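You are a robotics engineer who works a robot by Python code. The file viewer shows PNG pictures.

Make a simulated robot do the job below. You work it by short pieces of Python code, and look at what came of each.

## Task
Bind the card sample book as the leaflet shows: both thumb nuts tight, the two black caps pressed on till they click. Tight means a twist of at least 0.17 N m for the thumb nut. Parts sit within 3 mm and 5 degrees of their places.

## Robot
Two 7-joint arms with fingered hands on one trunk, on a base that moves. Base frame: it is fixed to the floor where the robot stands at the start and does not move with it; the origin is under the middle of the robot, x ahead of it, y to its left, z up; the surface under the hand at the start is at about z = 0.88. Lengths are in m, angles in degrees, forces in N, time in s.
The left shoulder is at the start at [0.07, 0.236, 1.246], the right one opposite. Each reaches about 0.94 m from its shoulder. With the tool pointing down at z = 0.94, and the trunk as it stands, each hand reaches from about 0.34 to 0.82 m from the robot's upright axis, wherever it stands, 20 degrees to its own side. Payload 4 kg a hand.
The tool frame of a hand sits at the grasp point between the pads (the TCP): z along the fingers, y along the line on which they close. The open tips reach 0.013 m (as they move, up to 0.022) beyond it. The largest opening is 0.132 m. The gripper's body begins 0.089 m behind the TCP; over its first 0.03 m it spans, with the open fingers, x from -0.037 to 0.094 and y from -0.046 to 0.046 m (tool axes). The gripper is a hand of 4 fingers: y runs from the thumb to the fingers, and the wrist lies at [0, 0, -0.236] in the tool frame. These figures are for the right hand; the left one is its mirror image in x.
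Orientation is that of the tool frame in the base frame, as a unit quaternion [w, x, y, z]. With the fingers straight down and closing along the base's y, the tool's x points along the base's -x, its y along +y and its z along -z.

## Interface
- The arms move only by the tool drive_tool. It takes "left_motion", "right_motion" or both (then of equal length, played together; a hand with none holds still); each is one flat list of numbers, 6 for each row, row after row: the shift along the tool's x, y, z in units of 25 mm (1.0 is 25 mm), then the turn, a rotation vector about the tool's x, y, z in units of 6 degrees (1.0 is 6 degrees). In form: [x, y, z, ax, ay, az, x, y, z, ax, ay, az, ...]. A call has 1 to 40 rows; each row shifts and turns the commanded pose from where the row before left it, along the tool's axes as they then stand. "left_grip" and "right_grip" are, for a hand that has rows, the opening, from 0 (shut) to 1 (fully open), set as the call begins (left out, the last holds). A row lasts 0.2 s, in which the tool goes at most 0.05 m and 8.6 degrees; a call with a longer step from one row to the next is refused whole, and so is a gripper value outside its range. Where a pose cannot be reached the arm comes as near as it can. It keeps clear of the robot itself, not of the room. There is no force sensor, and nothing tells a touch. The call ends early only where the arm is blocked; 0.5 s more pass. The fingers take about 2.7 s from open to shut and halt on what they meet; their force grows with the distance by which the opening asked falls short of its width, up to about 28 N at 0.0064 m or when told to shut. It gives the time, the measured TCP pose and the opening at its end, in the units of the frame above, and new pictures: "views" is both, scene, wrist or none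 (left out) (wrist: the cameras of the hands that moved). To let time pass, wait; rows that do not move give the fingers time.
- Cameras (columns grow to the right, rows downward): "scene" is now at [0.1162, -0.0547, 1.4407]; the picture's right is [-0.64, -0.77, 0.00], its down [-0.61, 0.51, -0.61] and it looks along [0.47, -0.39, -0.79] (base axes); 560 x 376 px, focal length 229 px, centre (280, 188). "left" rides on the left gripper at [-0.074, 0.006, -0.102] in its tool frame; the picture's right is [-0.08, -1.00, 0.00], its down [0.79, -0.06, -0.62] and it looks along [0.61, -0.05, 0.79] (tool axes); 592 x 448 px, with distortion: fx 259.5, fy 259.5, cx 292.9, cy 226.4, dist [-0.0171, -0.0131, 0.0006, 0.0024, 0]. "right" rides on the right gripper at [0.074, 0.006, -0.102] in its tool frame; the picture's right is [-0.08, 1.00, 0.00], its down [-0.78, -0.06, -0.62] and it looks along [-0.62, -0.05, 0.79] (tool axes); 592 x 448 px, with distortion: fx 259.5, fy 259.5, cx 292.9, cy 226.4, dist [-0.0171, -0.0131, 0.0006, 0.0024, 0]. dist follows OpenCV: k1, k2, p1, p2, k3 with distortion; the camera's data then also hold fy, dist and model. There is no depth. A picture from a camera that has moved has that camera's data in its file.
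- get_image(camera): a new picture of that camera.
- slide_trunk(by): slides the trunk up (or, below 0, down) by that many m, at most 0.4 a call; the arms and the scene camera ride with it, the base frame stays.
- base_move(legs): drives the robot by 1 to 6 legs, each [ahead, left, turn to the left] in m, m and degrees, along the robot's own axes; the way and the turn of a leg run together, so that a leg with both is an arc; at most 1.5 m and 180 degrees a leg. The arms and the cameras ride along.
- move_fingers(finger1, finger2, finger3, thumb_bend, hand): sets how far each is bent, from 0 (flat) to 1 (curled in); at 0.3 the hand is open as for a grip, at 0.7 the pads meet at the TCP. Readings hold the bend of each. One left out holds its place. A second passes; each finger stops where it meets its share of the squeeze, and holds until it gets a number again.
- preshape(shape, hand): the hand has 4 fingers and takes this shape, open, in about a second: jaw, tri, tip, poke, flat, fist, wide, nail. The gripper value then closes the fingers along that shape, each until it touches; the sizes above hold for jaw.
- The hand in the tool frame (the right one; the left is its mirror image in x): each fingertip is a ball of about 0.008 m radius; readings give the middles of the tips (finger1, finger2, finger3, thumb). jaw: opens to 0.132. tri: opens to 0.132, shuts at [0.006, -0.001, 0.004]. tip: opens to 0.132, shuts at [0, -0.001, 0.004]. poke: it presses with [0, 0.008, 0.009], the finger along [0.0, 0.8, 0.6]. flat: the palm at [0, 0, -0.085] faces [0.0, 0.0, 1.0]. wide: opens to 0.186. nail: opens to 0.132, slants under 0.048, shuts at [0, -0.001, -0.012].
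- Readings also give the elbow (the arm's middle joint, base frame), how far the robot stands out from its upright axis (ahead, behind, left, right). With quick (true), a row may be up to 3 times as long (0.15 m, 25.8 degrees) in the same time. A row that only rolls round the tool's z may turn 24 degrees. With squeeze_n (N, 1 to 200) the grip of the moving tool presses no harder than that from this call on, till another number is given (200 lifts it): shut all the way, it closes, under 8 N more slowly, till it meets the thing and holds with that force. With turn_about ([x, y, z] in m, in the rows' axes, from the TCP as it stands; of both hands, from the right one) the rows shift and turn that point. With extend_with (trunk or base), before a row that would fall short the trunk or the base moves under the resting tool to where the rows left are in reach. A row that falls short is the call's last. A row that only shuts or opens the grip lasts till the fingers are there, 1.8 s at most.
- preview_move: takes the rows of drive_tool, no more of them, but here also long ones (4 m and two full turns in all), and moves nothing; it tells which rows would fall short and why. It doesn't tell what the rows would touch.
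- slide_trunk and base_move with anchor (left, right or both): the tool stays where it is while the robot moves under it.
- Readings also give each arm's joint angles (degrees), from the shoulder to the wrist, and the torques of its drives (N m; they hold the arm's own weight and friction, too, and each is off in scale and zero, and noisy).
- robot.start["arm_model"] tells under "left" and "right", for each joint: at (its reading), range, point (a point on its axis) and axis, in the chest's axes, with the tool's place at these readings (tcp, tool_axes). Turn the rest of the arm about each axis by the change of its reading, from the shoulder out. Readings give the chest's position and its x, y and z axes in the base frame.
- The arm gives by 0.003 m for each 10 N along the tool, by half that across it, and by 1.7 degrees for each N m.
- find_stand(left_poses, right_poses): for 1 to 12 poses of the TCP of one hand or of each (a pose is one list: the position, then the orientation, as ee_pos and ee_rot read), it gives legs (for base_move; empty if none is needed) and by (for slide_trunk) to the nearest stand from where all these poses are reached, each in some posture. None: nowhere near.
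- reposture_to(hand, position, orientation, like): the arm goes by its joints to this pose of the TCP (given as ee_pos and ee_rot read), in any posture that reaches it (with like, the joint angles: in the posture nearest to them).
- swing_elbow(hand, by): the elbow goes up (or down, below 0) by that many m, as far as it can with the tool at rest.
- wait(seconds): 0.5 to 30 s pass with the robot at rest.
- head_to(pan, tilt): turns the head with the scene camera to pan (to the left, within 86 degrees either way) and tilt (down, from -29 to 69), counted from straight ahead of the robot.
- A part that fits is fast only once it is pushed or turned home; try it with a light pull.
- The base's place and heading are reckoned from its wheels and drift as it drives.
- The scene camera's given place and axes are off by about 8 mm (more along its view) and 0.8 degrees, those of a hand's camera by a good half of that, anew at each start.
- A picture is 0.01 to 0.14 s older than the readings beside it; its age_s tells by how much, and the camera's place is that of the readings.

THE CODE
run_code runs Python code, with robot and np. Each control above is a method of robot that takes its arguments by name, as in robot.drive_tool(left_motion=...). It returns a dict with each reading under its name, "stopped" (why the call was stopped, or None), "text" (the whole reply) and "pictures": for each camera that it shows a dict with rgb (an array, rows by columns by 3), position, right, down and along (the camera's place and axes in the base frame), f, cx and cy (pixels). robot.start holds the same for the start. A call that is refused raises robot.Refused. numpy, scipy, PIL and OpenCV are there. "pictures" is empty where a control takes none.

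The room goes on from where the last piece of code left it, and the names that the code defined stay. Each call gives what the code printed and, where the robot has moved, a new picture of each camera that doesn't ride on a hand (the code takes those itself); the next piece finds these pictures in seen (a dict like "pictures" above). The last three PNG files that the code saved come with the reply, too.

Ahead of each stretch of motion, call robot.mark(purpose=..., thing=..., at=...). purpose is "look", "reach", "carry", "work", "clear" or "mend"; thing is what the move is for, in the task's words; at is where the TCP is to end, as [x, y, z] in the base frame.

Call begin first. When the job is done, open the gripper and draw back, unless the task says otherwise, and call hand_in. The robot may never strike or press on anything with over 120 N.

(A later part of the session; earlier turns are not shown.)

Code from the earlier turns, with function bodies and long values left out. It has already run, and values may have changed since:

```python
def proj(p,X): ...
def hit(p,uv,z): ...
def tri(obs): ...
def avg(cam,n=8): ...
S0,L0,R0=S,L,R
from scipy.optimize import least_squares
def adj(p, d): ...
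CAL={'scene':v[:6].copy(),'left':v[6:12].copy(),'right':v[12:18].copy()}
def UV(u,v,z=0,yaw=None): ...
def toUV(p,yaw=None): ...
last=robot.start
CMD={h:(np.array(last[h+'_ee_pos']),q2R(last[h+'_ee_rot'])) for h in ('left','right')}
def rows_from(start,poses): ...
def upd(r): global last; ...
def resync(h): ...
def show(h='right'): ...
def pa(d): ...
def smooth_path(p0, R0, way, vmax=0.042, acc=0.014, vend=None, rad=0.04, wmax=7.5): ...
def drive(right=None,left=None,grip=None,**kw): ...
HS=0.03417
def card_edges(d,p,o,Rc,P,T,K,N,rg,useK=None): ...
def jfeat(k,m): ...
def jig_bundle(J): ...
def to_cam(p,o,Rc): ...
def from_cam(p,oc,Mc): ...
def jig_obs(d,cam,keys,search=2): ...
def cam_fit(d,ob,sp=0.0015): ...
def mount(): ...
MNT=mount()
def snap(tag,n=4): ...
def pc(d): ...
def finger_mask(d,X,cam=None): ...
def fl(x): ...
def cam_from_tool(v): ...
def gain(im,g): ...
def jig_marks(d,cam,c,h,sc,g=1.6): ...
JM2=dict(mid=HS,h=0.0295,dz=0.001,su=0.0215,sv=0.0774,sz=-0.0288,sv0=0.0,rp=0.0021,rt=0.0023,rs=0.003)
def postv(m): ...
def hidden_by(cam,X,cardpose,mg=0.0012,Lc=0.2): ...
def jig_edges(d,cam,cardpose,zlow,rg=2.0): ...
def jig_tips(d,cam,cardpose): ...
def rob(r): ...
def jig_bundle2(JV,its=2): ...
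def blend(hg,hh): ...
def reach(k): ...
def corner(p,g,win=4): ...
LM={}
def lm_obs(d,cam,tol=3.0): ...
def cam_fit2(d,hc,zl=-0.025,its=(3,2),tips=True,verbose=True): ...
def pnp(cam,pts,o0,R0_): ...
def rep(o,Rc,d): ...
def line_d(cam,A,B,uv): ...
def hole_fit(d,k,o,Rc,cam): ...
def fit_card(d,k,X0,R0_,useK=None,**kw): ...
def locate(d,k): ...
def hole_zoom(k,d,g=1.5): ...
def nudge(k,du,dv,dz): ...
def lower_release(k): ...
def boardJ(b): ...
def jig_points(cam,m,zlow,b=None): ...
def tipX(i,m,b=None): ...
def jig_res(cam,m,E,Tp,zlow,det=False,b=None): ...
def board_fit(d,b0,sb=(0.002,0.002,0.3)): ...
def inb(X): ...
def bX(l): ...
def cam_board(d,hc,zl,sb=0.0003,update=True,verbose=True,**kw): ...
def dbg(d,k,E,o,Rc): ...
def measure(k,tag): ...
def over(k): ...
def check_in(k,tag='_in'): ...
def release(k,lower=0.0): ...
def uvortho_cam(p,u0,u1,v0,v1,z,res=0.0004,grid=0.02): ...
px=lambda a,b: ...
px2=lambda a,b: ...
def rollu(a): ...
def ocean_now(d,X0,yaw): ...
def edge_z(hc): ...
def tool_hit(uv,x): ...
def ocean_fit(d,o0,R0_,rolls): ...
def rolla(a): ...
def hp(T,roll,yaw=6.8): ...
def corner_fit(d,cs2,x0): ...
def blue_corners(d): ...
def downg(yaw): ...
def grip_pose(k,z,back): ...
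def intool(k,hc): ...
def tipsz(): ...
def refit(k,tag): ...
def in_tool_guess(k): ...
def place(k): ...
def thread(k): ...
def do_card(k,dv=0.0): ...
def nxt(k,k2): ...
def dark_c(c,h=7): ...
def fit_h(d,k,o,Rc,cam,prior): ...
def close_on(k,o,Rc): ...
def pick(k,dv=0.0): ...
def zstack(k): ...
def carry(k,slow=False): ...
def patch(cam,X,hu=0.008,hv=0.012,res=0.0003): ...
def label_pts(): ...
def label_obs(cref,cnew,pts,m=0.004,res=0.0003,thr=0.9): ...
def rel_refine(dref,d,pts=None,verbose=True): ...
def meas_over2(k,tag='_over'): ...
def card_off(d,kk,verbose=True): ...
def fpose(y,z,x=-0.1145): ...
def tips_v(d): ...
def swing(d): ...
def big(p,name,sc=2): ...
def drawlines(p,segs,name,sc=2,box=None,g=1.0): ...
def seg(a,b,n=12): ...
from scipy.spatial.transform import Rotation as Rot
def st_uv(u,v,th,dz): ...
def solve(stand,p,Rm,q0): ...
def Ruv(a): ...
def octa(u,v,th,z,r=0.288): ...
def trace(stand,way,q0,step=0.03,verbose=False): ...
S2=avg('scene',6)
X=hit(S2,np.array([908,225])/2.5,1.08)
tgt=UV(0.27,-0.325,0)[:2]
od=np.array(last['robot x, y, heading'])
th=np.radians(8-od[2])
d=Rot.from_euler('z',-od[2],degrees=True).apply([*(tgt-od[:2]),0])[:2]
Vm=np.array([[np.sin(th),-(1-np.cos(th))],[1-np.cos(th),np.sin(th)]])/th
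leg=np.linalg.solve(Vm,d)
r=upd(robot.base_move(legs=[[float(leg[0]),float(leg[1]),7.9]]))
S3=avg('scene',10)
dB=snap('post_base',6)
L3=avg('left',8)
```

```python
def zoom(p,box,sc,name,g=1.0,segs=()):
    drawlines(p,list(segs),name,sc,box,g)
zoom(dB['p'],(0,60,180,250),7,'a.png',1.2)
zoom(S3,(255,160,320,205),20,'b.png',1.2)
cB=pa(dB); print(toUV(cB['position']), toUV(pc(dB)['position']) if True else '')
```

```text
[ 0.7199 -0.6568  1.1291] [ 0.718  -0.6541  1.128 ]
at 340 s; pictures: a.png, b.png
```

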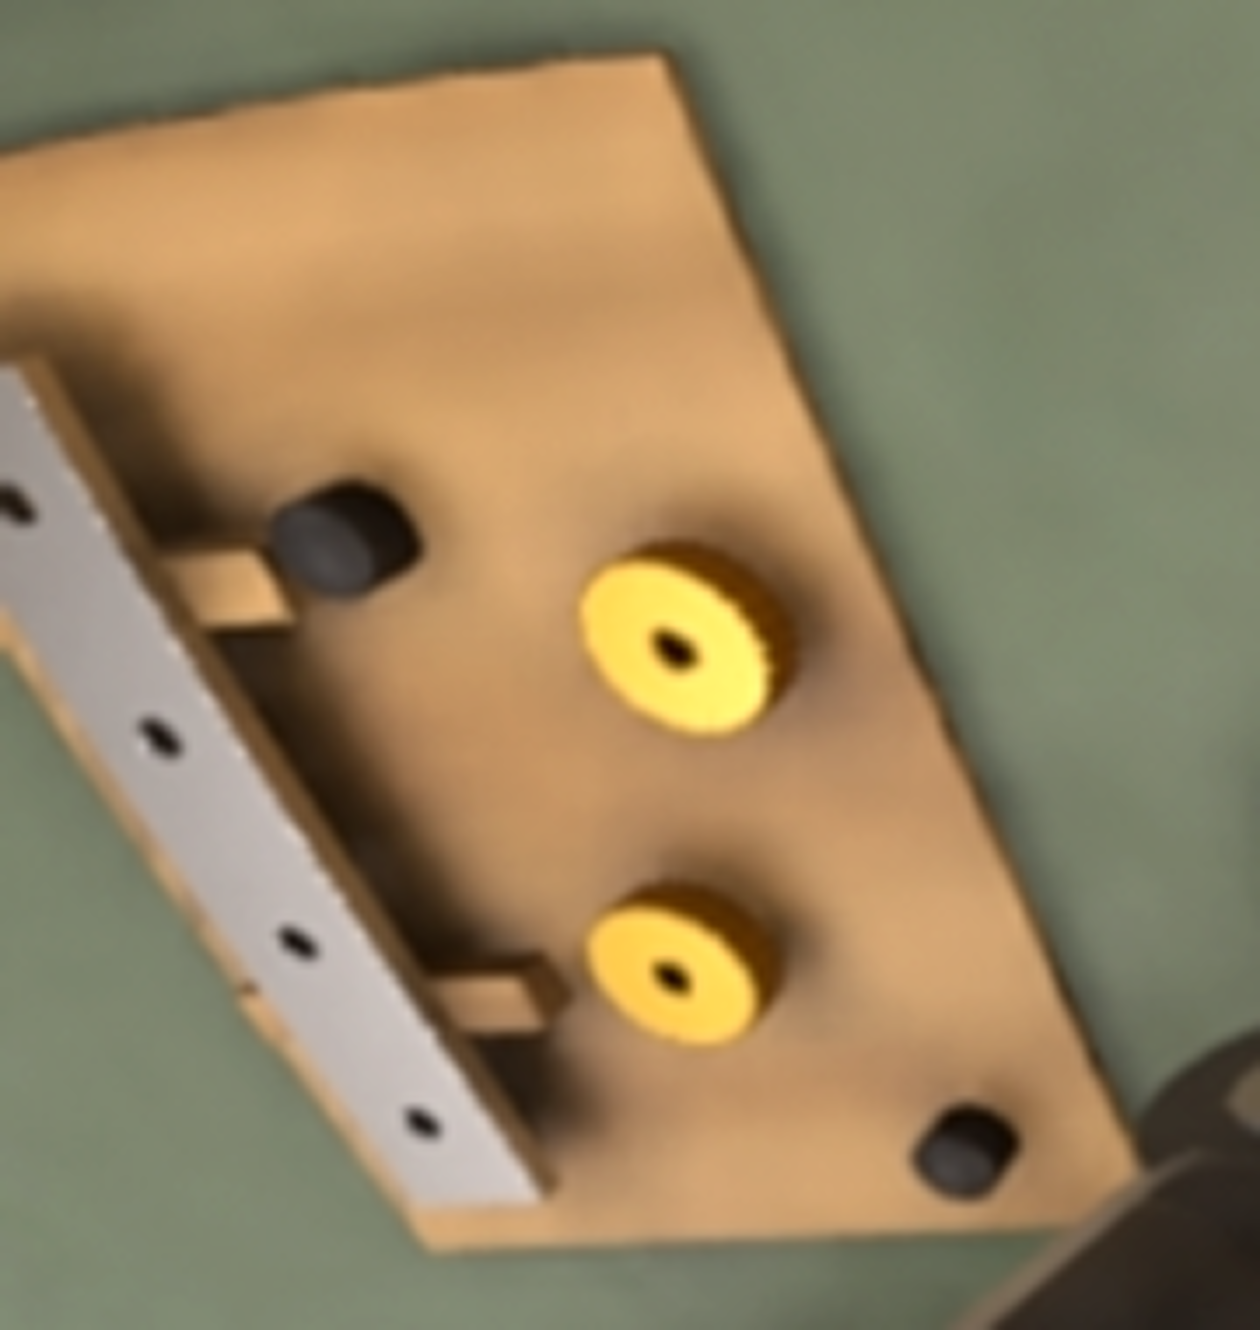

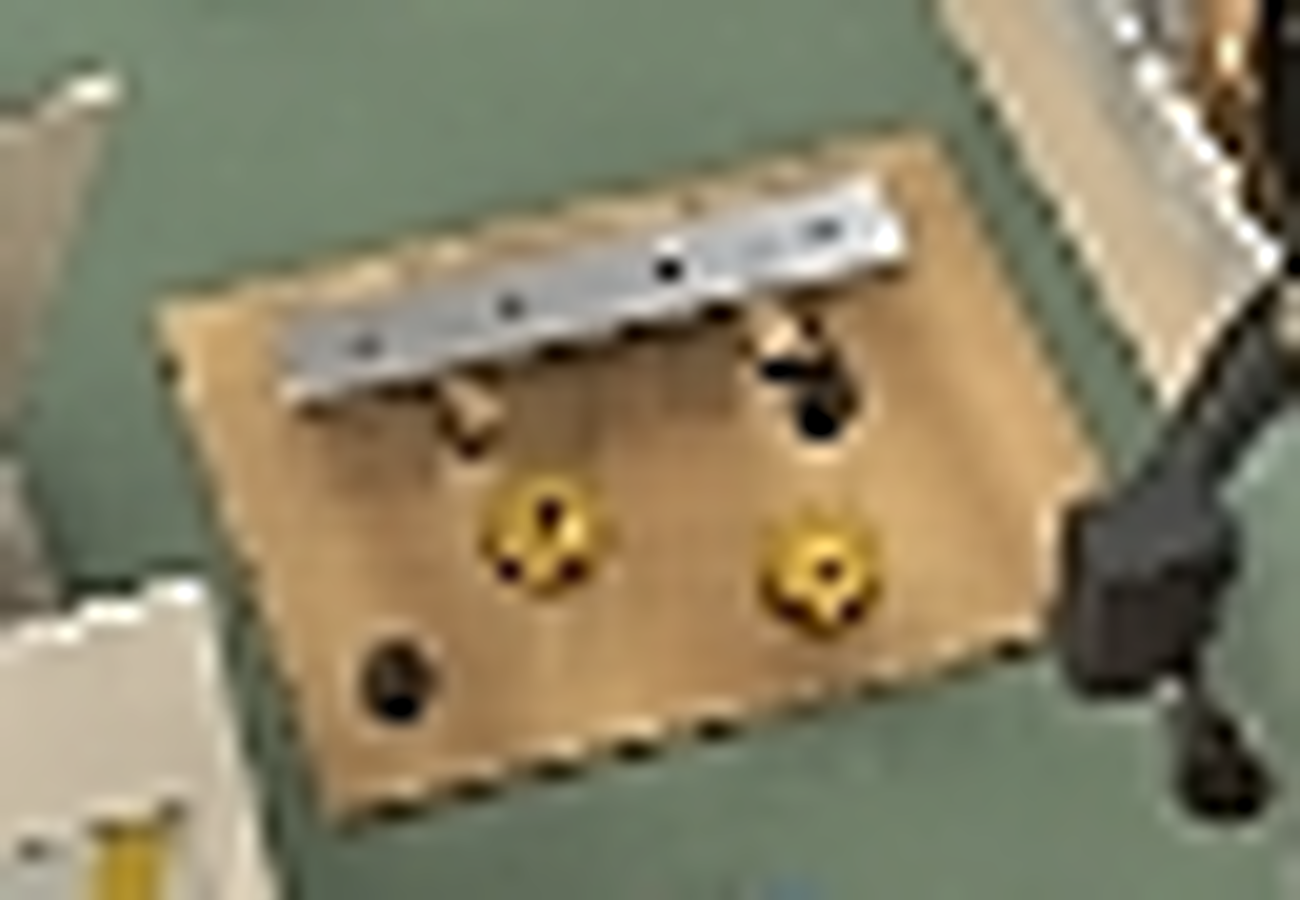

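```python
def zp(xy,box,sc): return (np.array(xy,float)+0.5)/sc-0.5+np.array(box[:2])
bx=(0,60,180,250)
holes=[zp(x,bx,7) for x in [(423,1123),(298,943),(161,738),(14,505)]]
for z in (0.89,0.9,0.91):
    H=np.array([toUV(hit(cB,h,z)) for h in holes]); print(z,H[:,:2].round(4).tolist(),np.linalg.norm(np.diff(H,axis=0),axis=1))
sa=adj(S3,CAL['scene']); bs=(255,160)
for n,a,b in [('h0',(423,1123),(366,346)),('h1',(298,943),(511,307)),('h2',(161,738),(668,269)),('h3',(14,505),(823,231)),('nutA',(672,977),(546,516)),('nutB',(675,650),(826,566)),('capA',(957,1163),(400,672)),('capB',(323,548),(820,398)),('c_nr',(665,55),(1170,610)),('c_fl',(430,1248),(156,310))]:
    X,r=tri([(cB,zp(a,bx,7)),(sa,zp(b,bs,20))]); print(n,toUV(X),np.round(r,1).tolist())
# jig in scene
segs=[([tipX(i,JM2)],(255,0,0)) for i in range(4)]+[([LM[k]],(0,255,255)) for k in LM]
zoom(sa,(180,260,300,376),10,'a.png',1.1,segs)
zoom(adj(L3,CAL['left']),(330,100,530,240),6,'b.png',1.0,segs)
```

```text
0.89 [[1.0103, -0.5051], [1.0092, -0.5404], [1.0082, -0.5756], [1.0074, -0.611]] [0.0353 0.0352 0.0354]
0.9 [[0.9981, -0.5115], [0.9971, -0.5453], [0.9961, -0.579], [0.9954, -0.6129]] [0.0338 0.0338 0.0339]
0.91 [[0.986, -0.5178], [0.985, -0.5502], [0.9841, -0.5824], [0.9833, -0.6148]] [0.0323 0.0323 0.0324]
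h0 [ 0.9987 -0.5102  0.8977] [[1.6, -0.2], [0.0, -0.3]]
h1 [ 0.9998 -0.5433  0.8961] [[1.7, -0.1], [0.0, -0.3]]
h2 [ 0.9968 -0.5781  0.898 ] [[1.6, 0.0], [0.0, -0.3]]
h3 [ 0.9935 -0.6126  0.9003] [[1.4, 0.1], [0.1, -0.2]]
nutA [ 0.9444 -0.5312  0.8946] [[1.0, -0.2], [-0.0, -0.2]]
nutB [ 0.9138 -0.5812  0.8949] [[2.4, -0.3], [-0.0, -0.5]]
capA [ 0.9186 -0.4904  0.8915] [[0.5, -0.1], [-0.0, -0.1]]
capB [ 0.9594 -0.5987  0.8907] [[3.3, 0.0], [0.0, -0.6]]
c_nr [ 0.8883 -0.6485  0.8808] [[2.0, -0.2], [-0.1, -0.4]]
c_fl [ 1.0352 -0.4735  0.8827] [[0.7, -0.1], [0.0, -0.2]]
at 340 s; pictures: a.png, b.png
```

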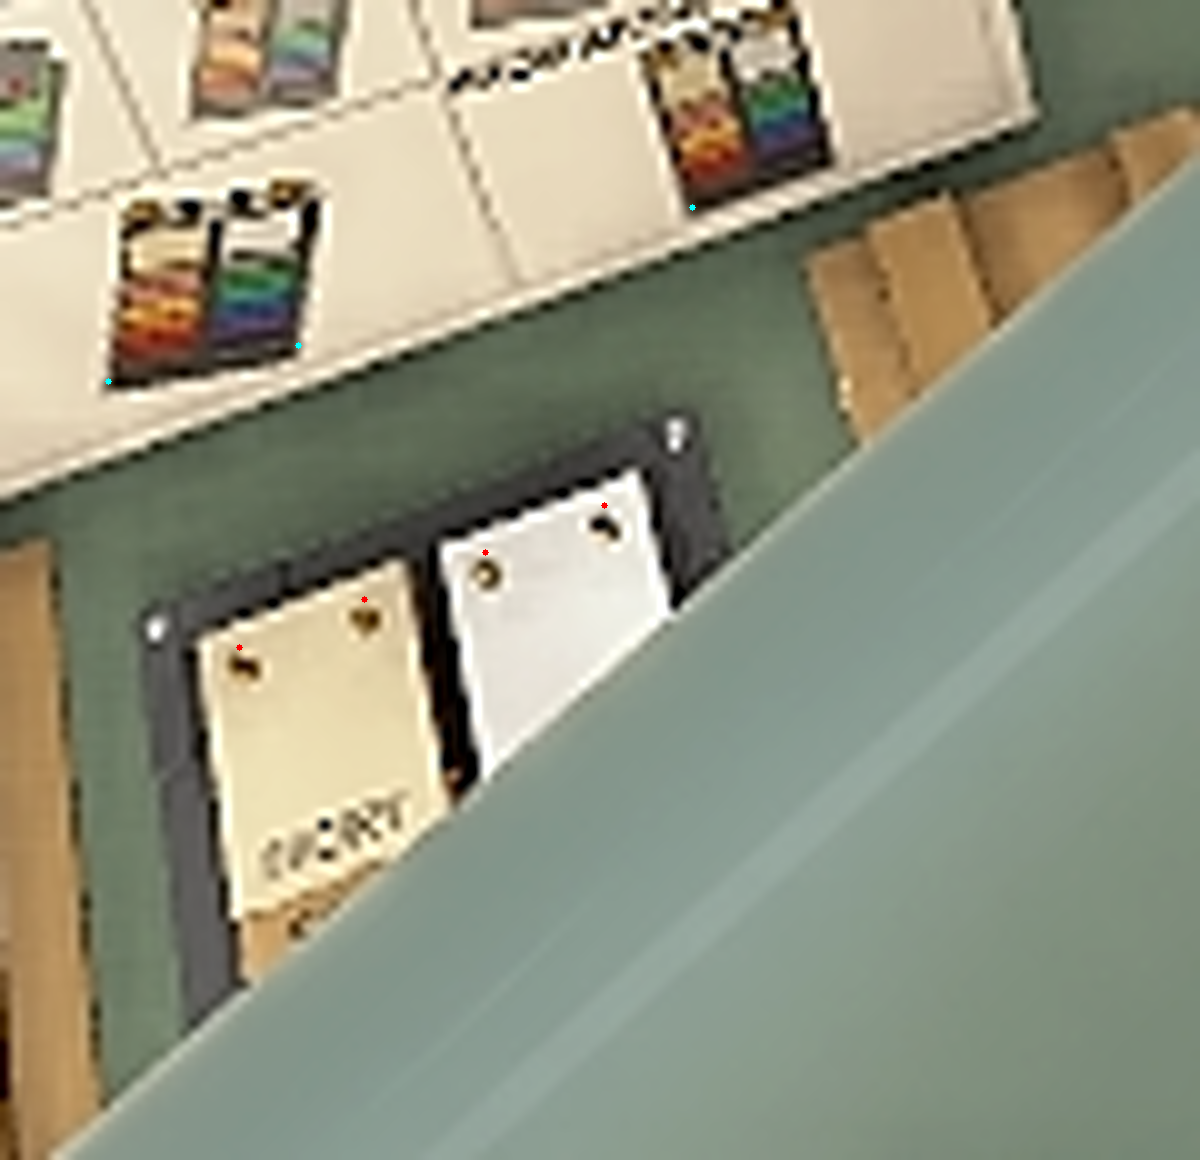

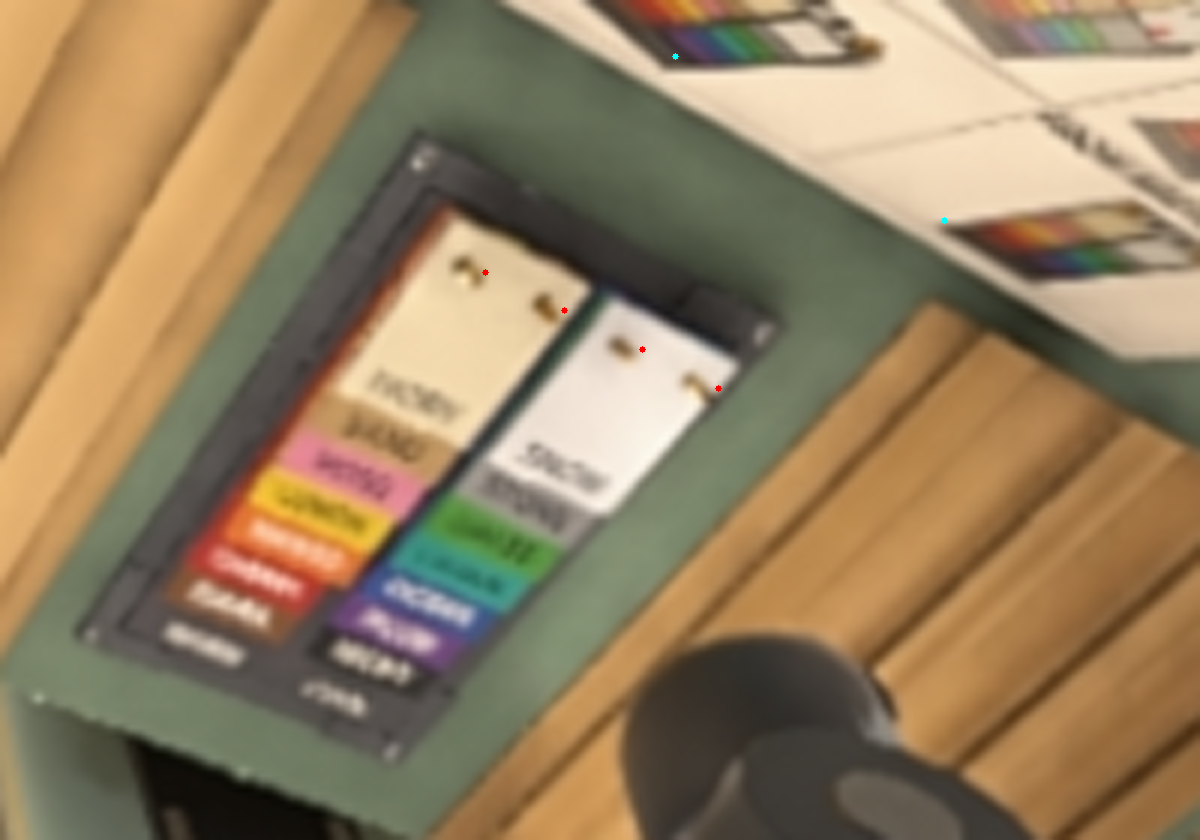

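```python
def goto(way,grip=None,hold=0,squeeze=None,check=True,**kw):
    ps=smooth_path(*CMD['right'],way,**kw)+[way[-1]]*hold
    if check:
        r=robot.preview_move(right_motion=rows_from(CMD['right'],ps))
        if 'every row is in reach' not in r['text']:
            print('NOT MOVED:',r['text']); return None
    k={} if squeeze is None else {'squeeze_n':squeeze}
    r=drive(ps,None,grip,**k); show(); return r
Rb=Ruv(90-1.6)
T=UV(0.998,-0.561,0.935)
robot.mark(purpose='reach',thing='clamp bar',at=[float(x) for x in UV(0.998,-0.561,0.90)])
goto([(UV(0.93,-0.57,0.985),Rb),(T,Rb)],grip=0.040/0.132)
dC=snap('bar_pre',8); big(dC['p'],'a.png',2.3)
print(last['right_fingertips'],last['right_elbow'])
```

```text
t 342.8 right uvz [ 0.999  -0.5619  0.9362] err mm [ 1.  -0.9  1.2] deg [-0.35  0.29  0.36] w 0.0399 j [81.6, 39.3, -123.4, 47.4, -55.7, 19.6, -52.7]
[[0.0221, 0.028, 0.0048], [0.0003, 0.0273, 0.0057], [-0.0235, 0.0285, 0.0052], [0.0005, -0.0298, 0.0031]] [0.6034, -0.7506, 1.3876]
at 343 s; pictures: scene, a.png
```

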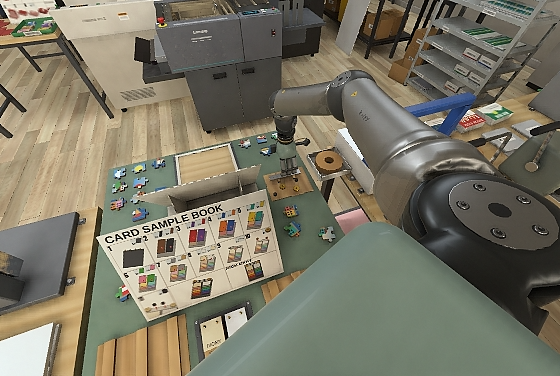

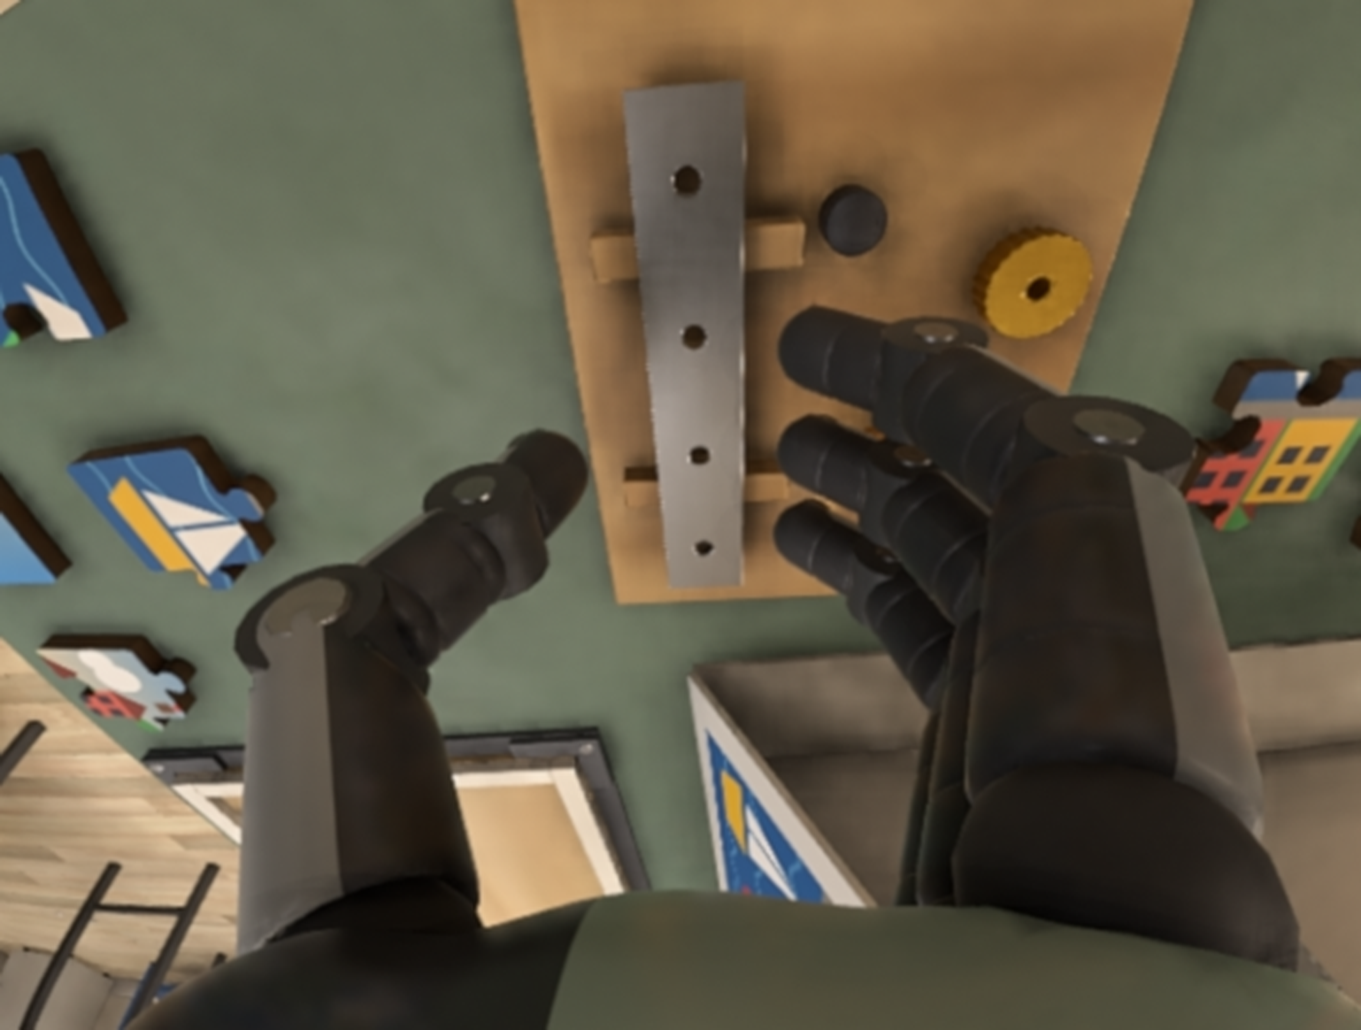

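```python
cC=pa(dC)
zoom(cC,(245,25,400,165),8,'a.png',1.3)
zoom(cC,(255,130,365,275),8,'b.png',1.3)
zoom(cC,(345,65,490,160),9,'c.png',1.5)
print(toUV(cC['position']),toUV(pc(dC)['position']))
```

```text
[ 0.9952 -0.6305  1.0425] [ 0.9921 -0.6299  1.0411]
at 343 s; pictures: a.png, b.png, c.png
```

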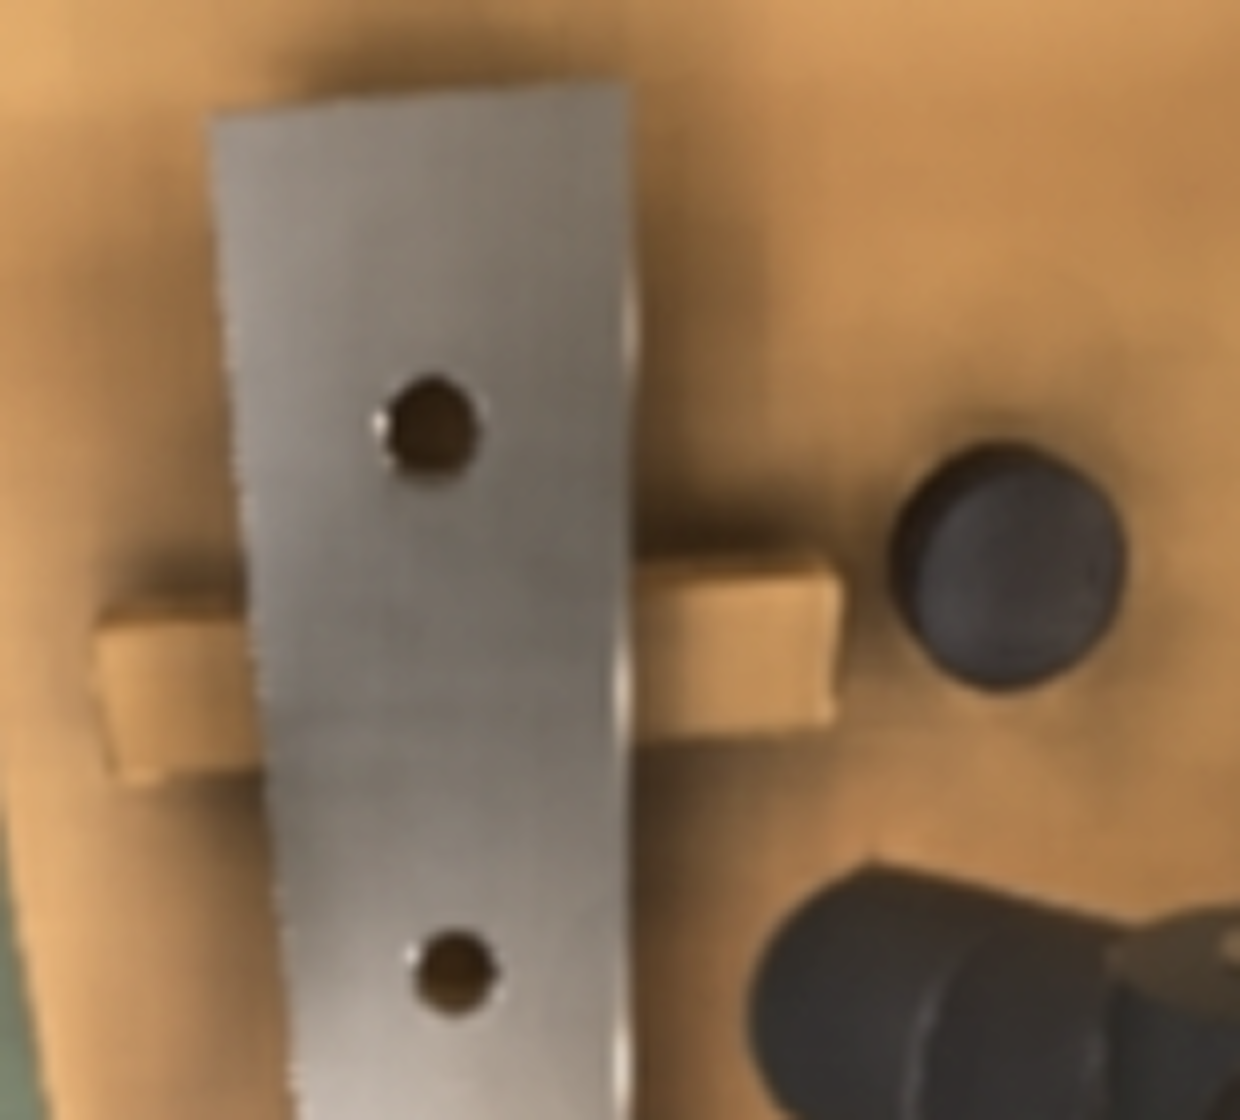

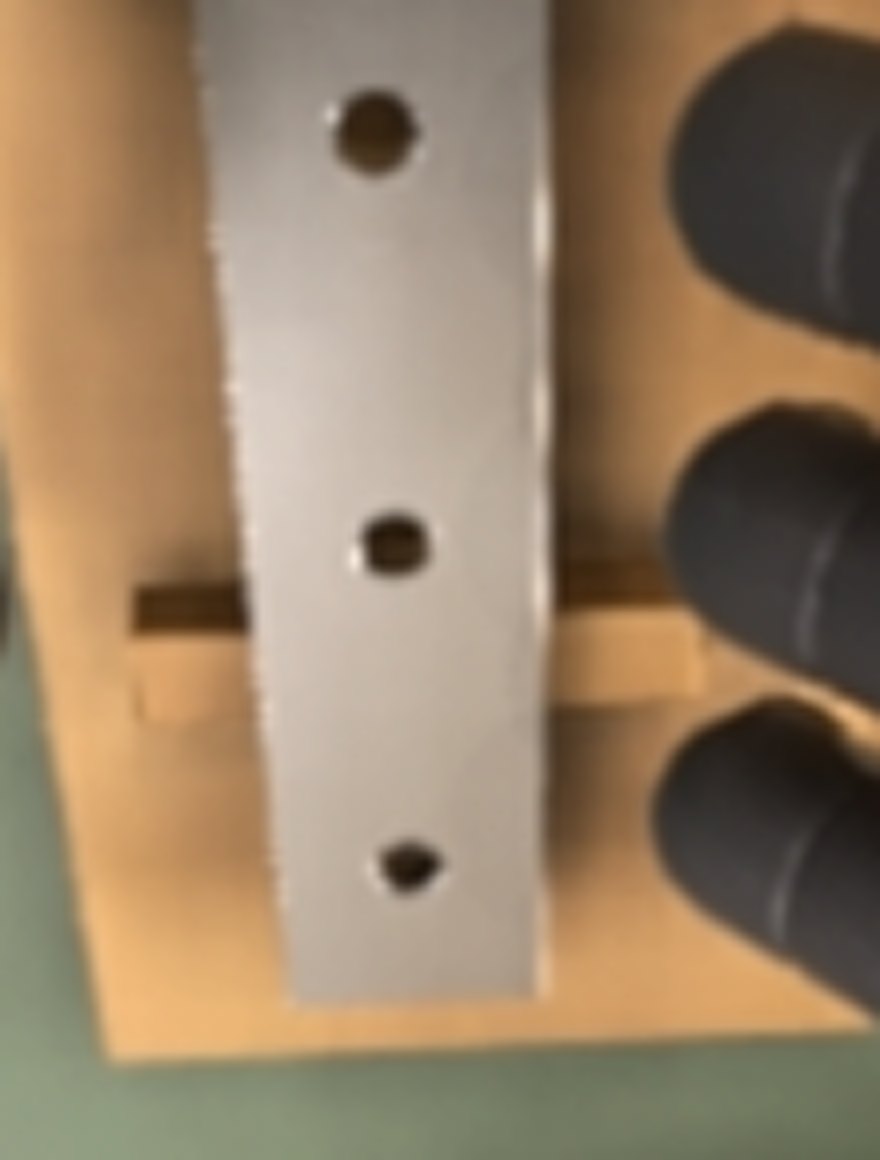

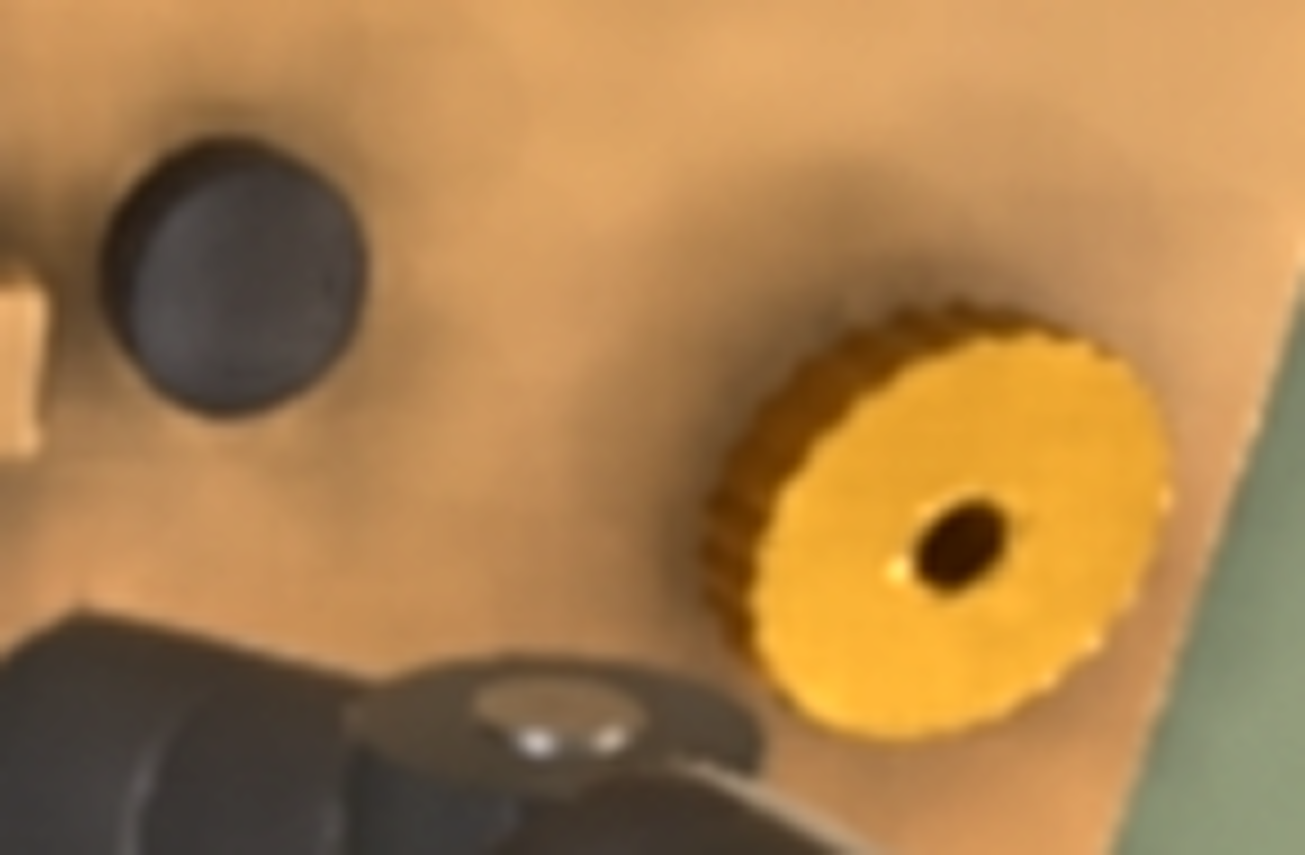

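```python
def ct(d):
    p=dict(d['p']); M=MNT[1].as_matrix()
    p['position']=MNT[0].copy(); p['right']=M[:,0]; p['down']=M[:,1]; p['along']=M[:,2]
    return p
def cw(d,pose):
    p=dict(d['p']); P_,Rr=pose; M=(Rr*MNT[1]).as_matrix()
    p['position']=P_+Rr.apply(MNT[0]); p['right']=M[:,0]; p['down']=M[:,1]; p['along']=M[:,2]
    return p
print(cw(dC,CMD['right'])['position'],pc(dC)['position'],cw(dC,CMD['right'])['along'],pc(dC)['along'])
b1=(245,25); b2=(255,130); b3=(345,65)
obsC={'h3':zp((433,428),b1,8),'h2':zp((455,973),b1,8),'h1':zp((394,546),b2,8),'h0':zp((408,866),b2,8),
      'c_far_R':zp((212,118),b1,8),'c_near_R':zp((632,78),b1,8),'c_far_L':zp((289,1003),b2,8),'c_near_L':zp((551,998),b2,8)}
# bar frame: x along bar toward hole0 (+v), y toward -u (near side), z up
def barpts(L,W):
    return {'h0':(1.5*HS,0,0),'h1':(0.5*HS,0,0),'h2':(-0.5*HS,0,0),'h3':(-1.5*HS,0,0),'c_far_R':(-L/2,-W/2,0),'c_near_R':(-L/2,W/2,0),'c_far_L':(L/2,-W/2,0),'c_near_L':(L/2,W/2,0)}
print(HS)
cam=pc(dC)
def f(x):
    Rr=Rot.from_euler('z',78,degrees=True)*Rot.from_euler('ZYX',x[3:6],degrees=True); P=barpts(x[6],x[7])
    return np.r_[np.concatenate([proj(cam,x[:3]+Rr.apply(P[k])).ravel()-obsC[k] for k in obsC]),x[4]/3,x[5]/1]
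s=least_squares(f,np.r_[UV(0.998,-0.561,0.898),0,0,0,0.135,0.022],x_scale=[1e-3]*3+[1]*3+[1e-3]*2)
print(toUV(s.x[:3]),s.x[3:],s.fun.round(2))
```

```text
[ 0.8395 -0.8224  1.0411] [ 0.8395 -0.8224  1.0411] [ 0.197   0.5806 -0.79  ] [ 0.197   0.5806 -0.79  ]
0.03417
[ 0.9948 -0.5587  0.8969] [-2.3598 -0.2118  0.1431  0.1361  0.0242] [ 0.1   0.07  0.35 -0.23  0.28 -0.24  0.36  0.13 -0.58 -0.29  0.16  0.41  0.26  0.38 -0.9  -0.22 -0.07  0.14]
at 343 s; pictures: none, as the robot has not moved
```

```python
BL,BW=0.136,0.024
Rbar=Rot.from_euler('z',78+s.x[3],degrees=True); obar=s.x[:3].copy()
# refine view B against the bar + parts
obsB={'h0':zp((423,1123),bx,7),'h1':zp((298,943),bx,7),'h2':zp((161,738),bx,7),'h3':zp((14,505),bx,7),'c_near_L':zp((540,1201),bx,7),'c_near_R':zp((16,362),bx,7)}
pairs={'nutB':(zp((675,650),bx,7),zp((962,546),b3,9)),'capB':(zp((323,548),bx,7),zp((243,285),b3,9)),'cfl':(zp((428,1250),bx,7),zp((110,1064),b2,8)),
       'blkR':(zp((255,549),bx,7),zp((838,570),b1,8)),'blkR2':(zp((297,625),bx,7),zp((833,723),b1,8))}
P=barpts(BL,BW)
def f2(x):
    cb=adj(pc(dB),x[:6]); r=[proj(cb,obar+Rbar.apply(P[k])).ravel()-obsB[k] for k in obsB]
    for i,k in enumerate(pairs):
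        X=x[6+3*i:9+3*i]; r+= [proj(cb,X).ravel()-pairs[k][0],proj(cam,X).ravel()-pairs[k][1]]
    return np.r_[np.concatenate(r),x[:3]/0.006*0.4,x[3:6]/0.008*0.4]
x0=np.r_[np.zeros(6),np.concatenate([hit(cam,pairs[k][1],0.89) for k in pairs])]
s2=least_squares(f2,x0,x_scale=1e-3); print(s2.x[:6],s2.fun.round(1))
cb=adj(pc(dB),s2.x[:6])
for i,k in enumerate(pairs): X=s2.x[6+3*i:9+3*i]; print(k,toUV(X),Rbar.inv().apply(X-obar))
def circ(c,r,n=40): a=np.linspace(0,2*np.pi,n+1); return np.c_[c[0]+r*np.cos(a),c[1]+r*np.sin(a),np.full(n+1,c[2])]
segs=[]
for t,col in [(0,(255,0,0)),(0.004,(0,255,0))]:
    segs.append((seg(obar+Rbar.apply([-BL/2,BW/2,-t]),obar+Rbar.apply([BL/2,BW/2,-t])),col))
nB=s2.x[6:9]; kB=s2.x[9:12]
for dz,col in [(0,(255,0,0)),(-0.009,(0,255,0))]: segs.append((circ(nB+[0,0,dz],0.013),col))
for dz,col in [(0,(255,0,0)),(-0.011,(0,255,0))]: segs.append((circ(kB+[0,0,dz],0.007),col))
zoom(cb,(0,100,125,180),11,'a.png',1.2,segs); zoom(cam,(345,65,490,160),9,'b.png',1.5,segs)
for n,uv in [('blkL front',zp((135,635),b2,8)),('blkL back',zp((145,723),b2,8)),('blkL front',zp((705,603),b2,8)),('blkR in',zp((118,783),b1,8)),('blkR in',zp((833,723),b1,8))]:
    print(n,Rbar.inv().apply(hit(cam,uv,obar[2]-0.004)-obar))
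```

```text
[ 0.0016 -0.0021  0.0007 -0.0031  0.0007 -0.0003] [-0.2  0.1 -0.1  0.1 -0.1 -0.1  0.3 -0.2  0.4  0.1  0.   0.8  0.   0.3 -0.  -0.1  0.   0.1 -0.  -0.  -0.   0.2  0.  -0.1 -0.  -0.2  0.   0.1 -0.1 -1.   0.1  0.6  0.1 -0.1  0.  -0.2  0.  -0. ]
nutB [ 0.9115 -0.5786  0.8948] [-0.0233  0.0824 -0.0022]
capB [ 0.9557 -0.597   0.8924] [-0.0399  0.0376 -0.0046]
cfl [ 1.0319 -0.4707  0.8828] [ 0.0894 -0.0335 -0.0141]
blkR [ 0.967  -0.598   0.8911] [-0.0405  0.0262 -0.0058]
blkR2 [ 0.9671 -0.5881  0.8913] [-0.0305  0.0265 -0.0056]
blkL front [ 0.0273 -0.0228 -0.004 ]
blkL back [ 0.0367 -0.0229 -0.004 ]
blkL front [ 0.027   0.0259 -0.004 ]
blkR in [-0.0305 -0.0229 -0.004 ]
blkR in [-0.0313  0.0261 -0.004 ]
at 343 s; pictures: a.png, b.png
```

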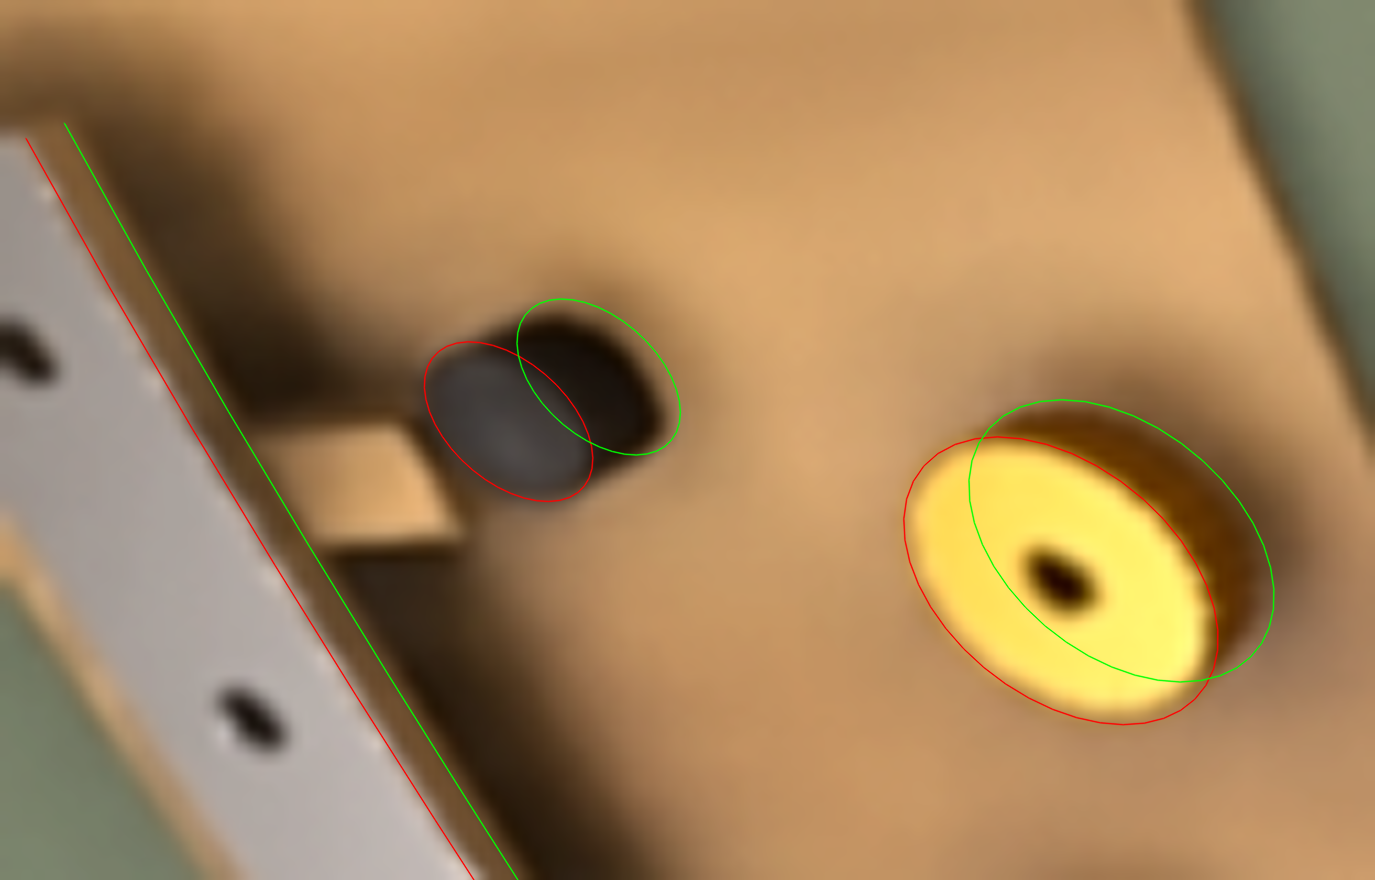

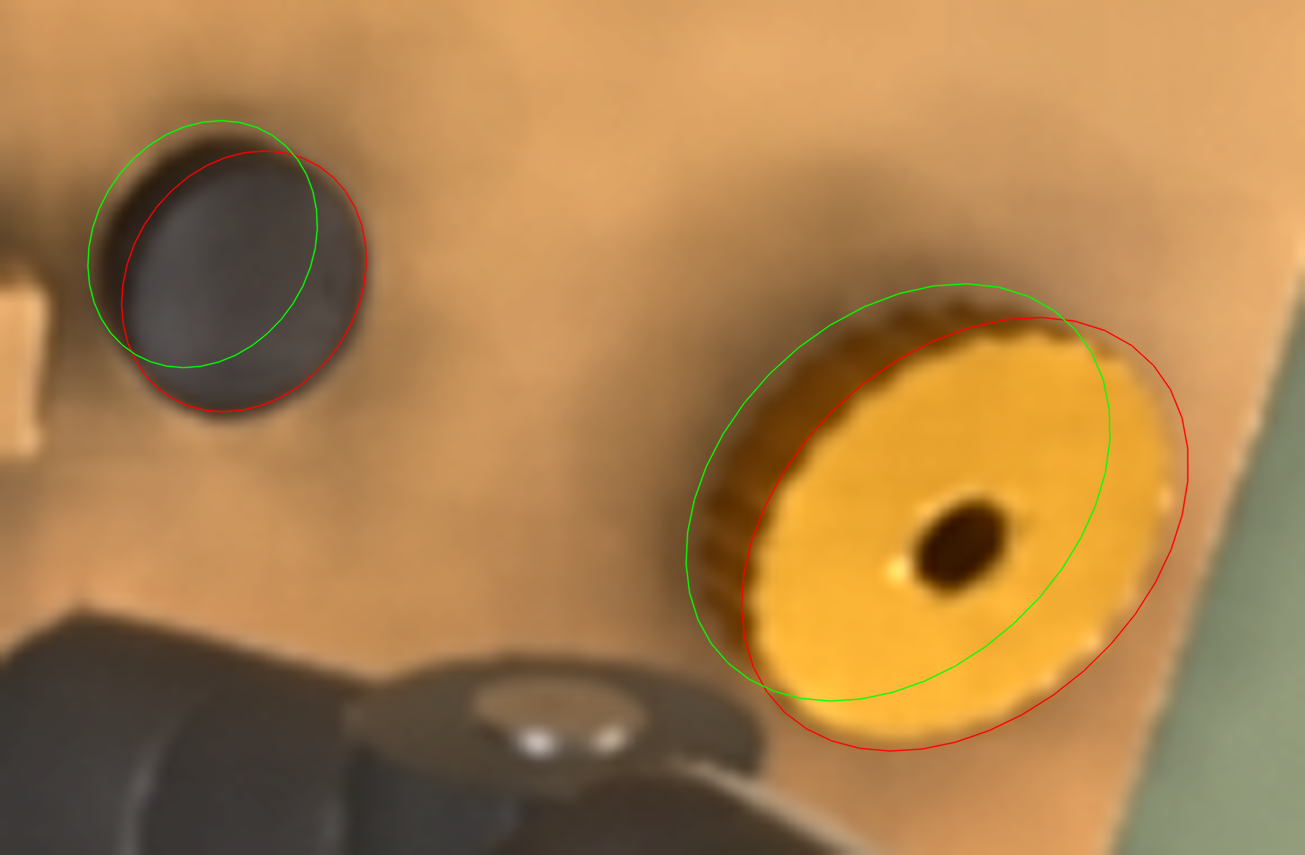

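```python
BT=0.0042
def Rg(a,roll=2.2):  # level line between finger and thumb ball centres
    return Ruv(a)*Rot.from_euler('x',-roll,degrees=True)
Rt=Rg(90+s.x[3]); print(Rt.apply([0,0.02,0.0051])[2],Rt.apply([0,-0.022,0.0034])[2])
GP=np.array([0,0,0.0043])
Tb=obar+[0,0,-BT/2]-Rt.apply(GP); print(toUV(Tb))
robot.mark(purpose='reach',thing='clamp bar',at=[float(x) for x in Tb])
r=upd(robot.preshape(shape='tip',hand='right')); print(r['right_fingertips'],r['right_bend'],r['right_gripper_width'])
p0,Rc=CMD['right']
n=11; ps=[]
for i in range(1,n+1):
    t=i/n; e=3*t*t-2*t**3; e2=min(1,t*1.6); e2=3*e2*e2-2*e2**3
    P_=p0+(Tb+[0,0,0.0005]-p0)*np.array([e2,e2,e]); ps.append((P_,Rot.from_rotvec((Rt*Rc.inv()).as_rotvec()*e2)*Rc))
print(robot.preview_move(right_motion=rows_from(CMD['right'],ps))['text'][:200])
drive(ps,None,0.036/0.132); show()
dD=snap('bar_open',8); big(dD['p'],'a.png',2.3); print(last['right_fingertips'],last['right_bend'])
```

```text
-0.00432848469194377 -0.0042420257157215506
[ 0.995  -0.5587  0.8991]
[[0.0228, 0.0964, -0.007], [0.0002, 0.0724, 0.0055], [-0.0232, 0.0947, -0.0055], [0.0002, -0.0716, 0.0055]] [0.08, 0.31, 0.09, 0.32] 0.132
every row is in reach
right fingertips at the last pose, as now bent (base frame): [[0.758, -0.751, 0.911], [0.787, -0.735, 0.897], [0.771, -0.707, 0.91], [0.926, -0.77, 0.893]]
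t 347.0 right uvz [ 0.9928 -0.5584  0.9008] err mm [-2.2  0.3  1.2] deg [-0.26 -0.1   0.24] w 0.0363 j [76.0, 33.8, -124.7, 37.2, -53.9, 25.0, -53.2]
[[0.0232, 0.1012, -0.0125], [0.0001, 0.0261, 0.0055], [-0.0229, 0.1015, -0.0124], [0.0002, -0.0286, 0.003]] [0.02, 0.59, 0.02, 0.59]
at 347 s; pictures: scene, a.png
```

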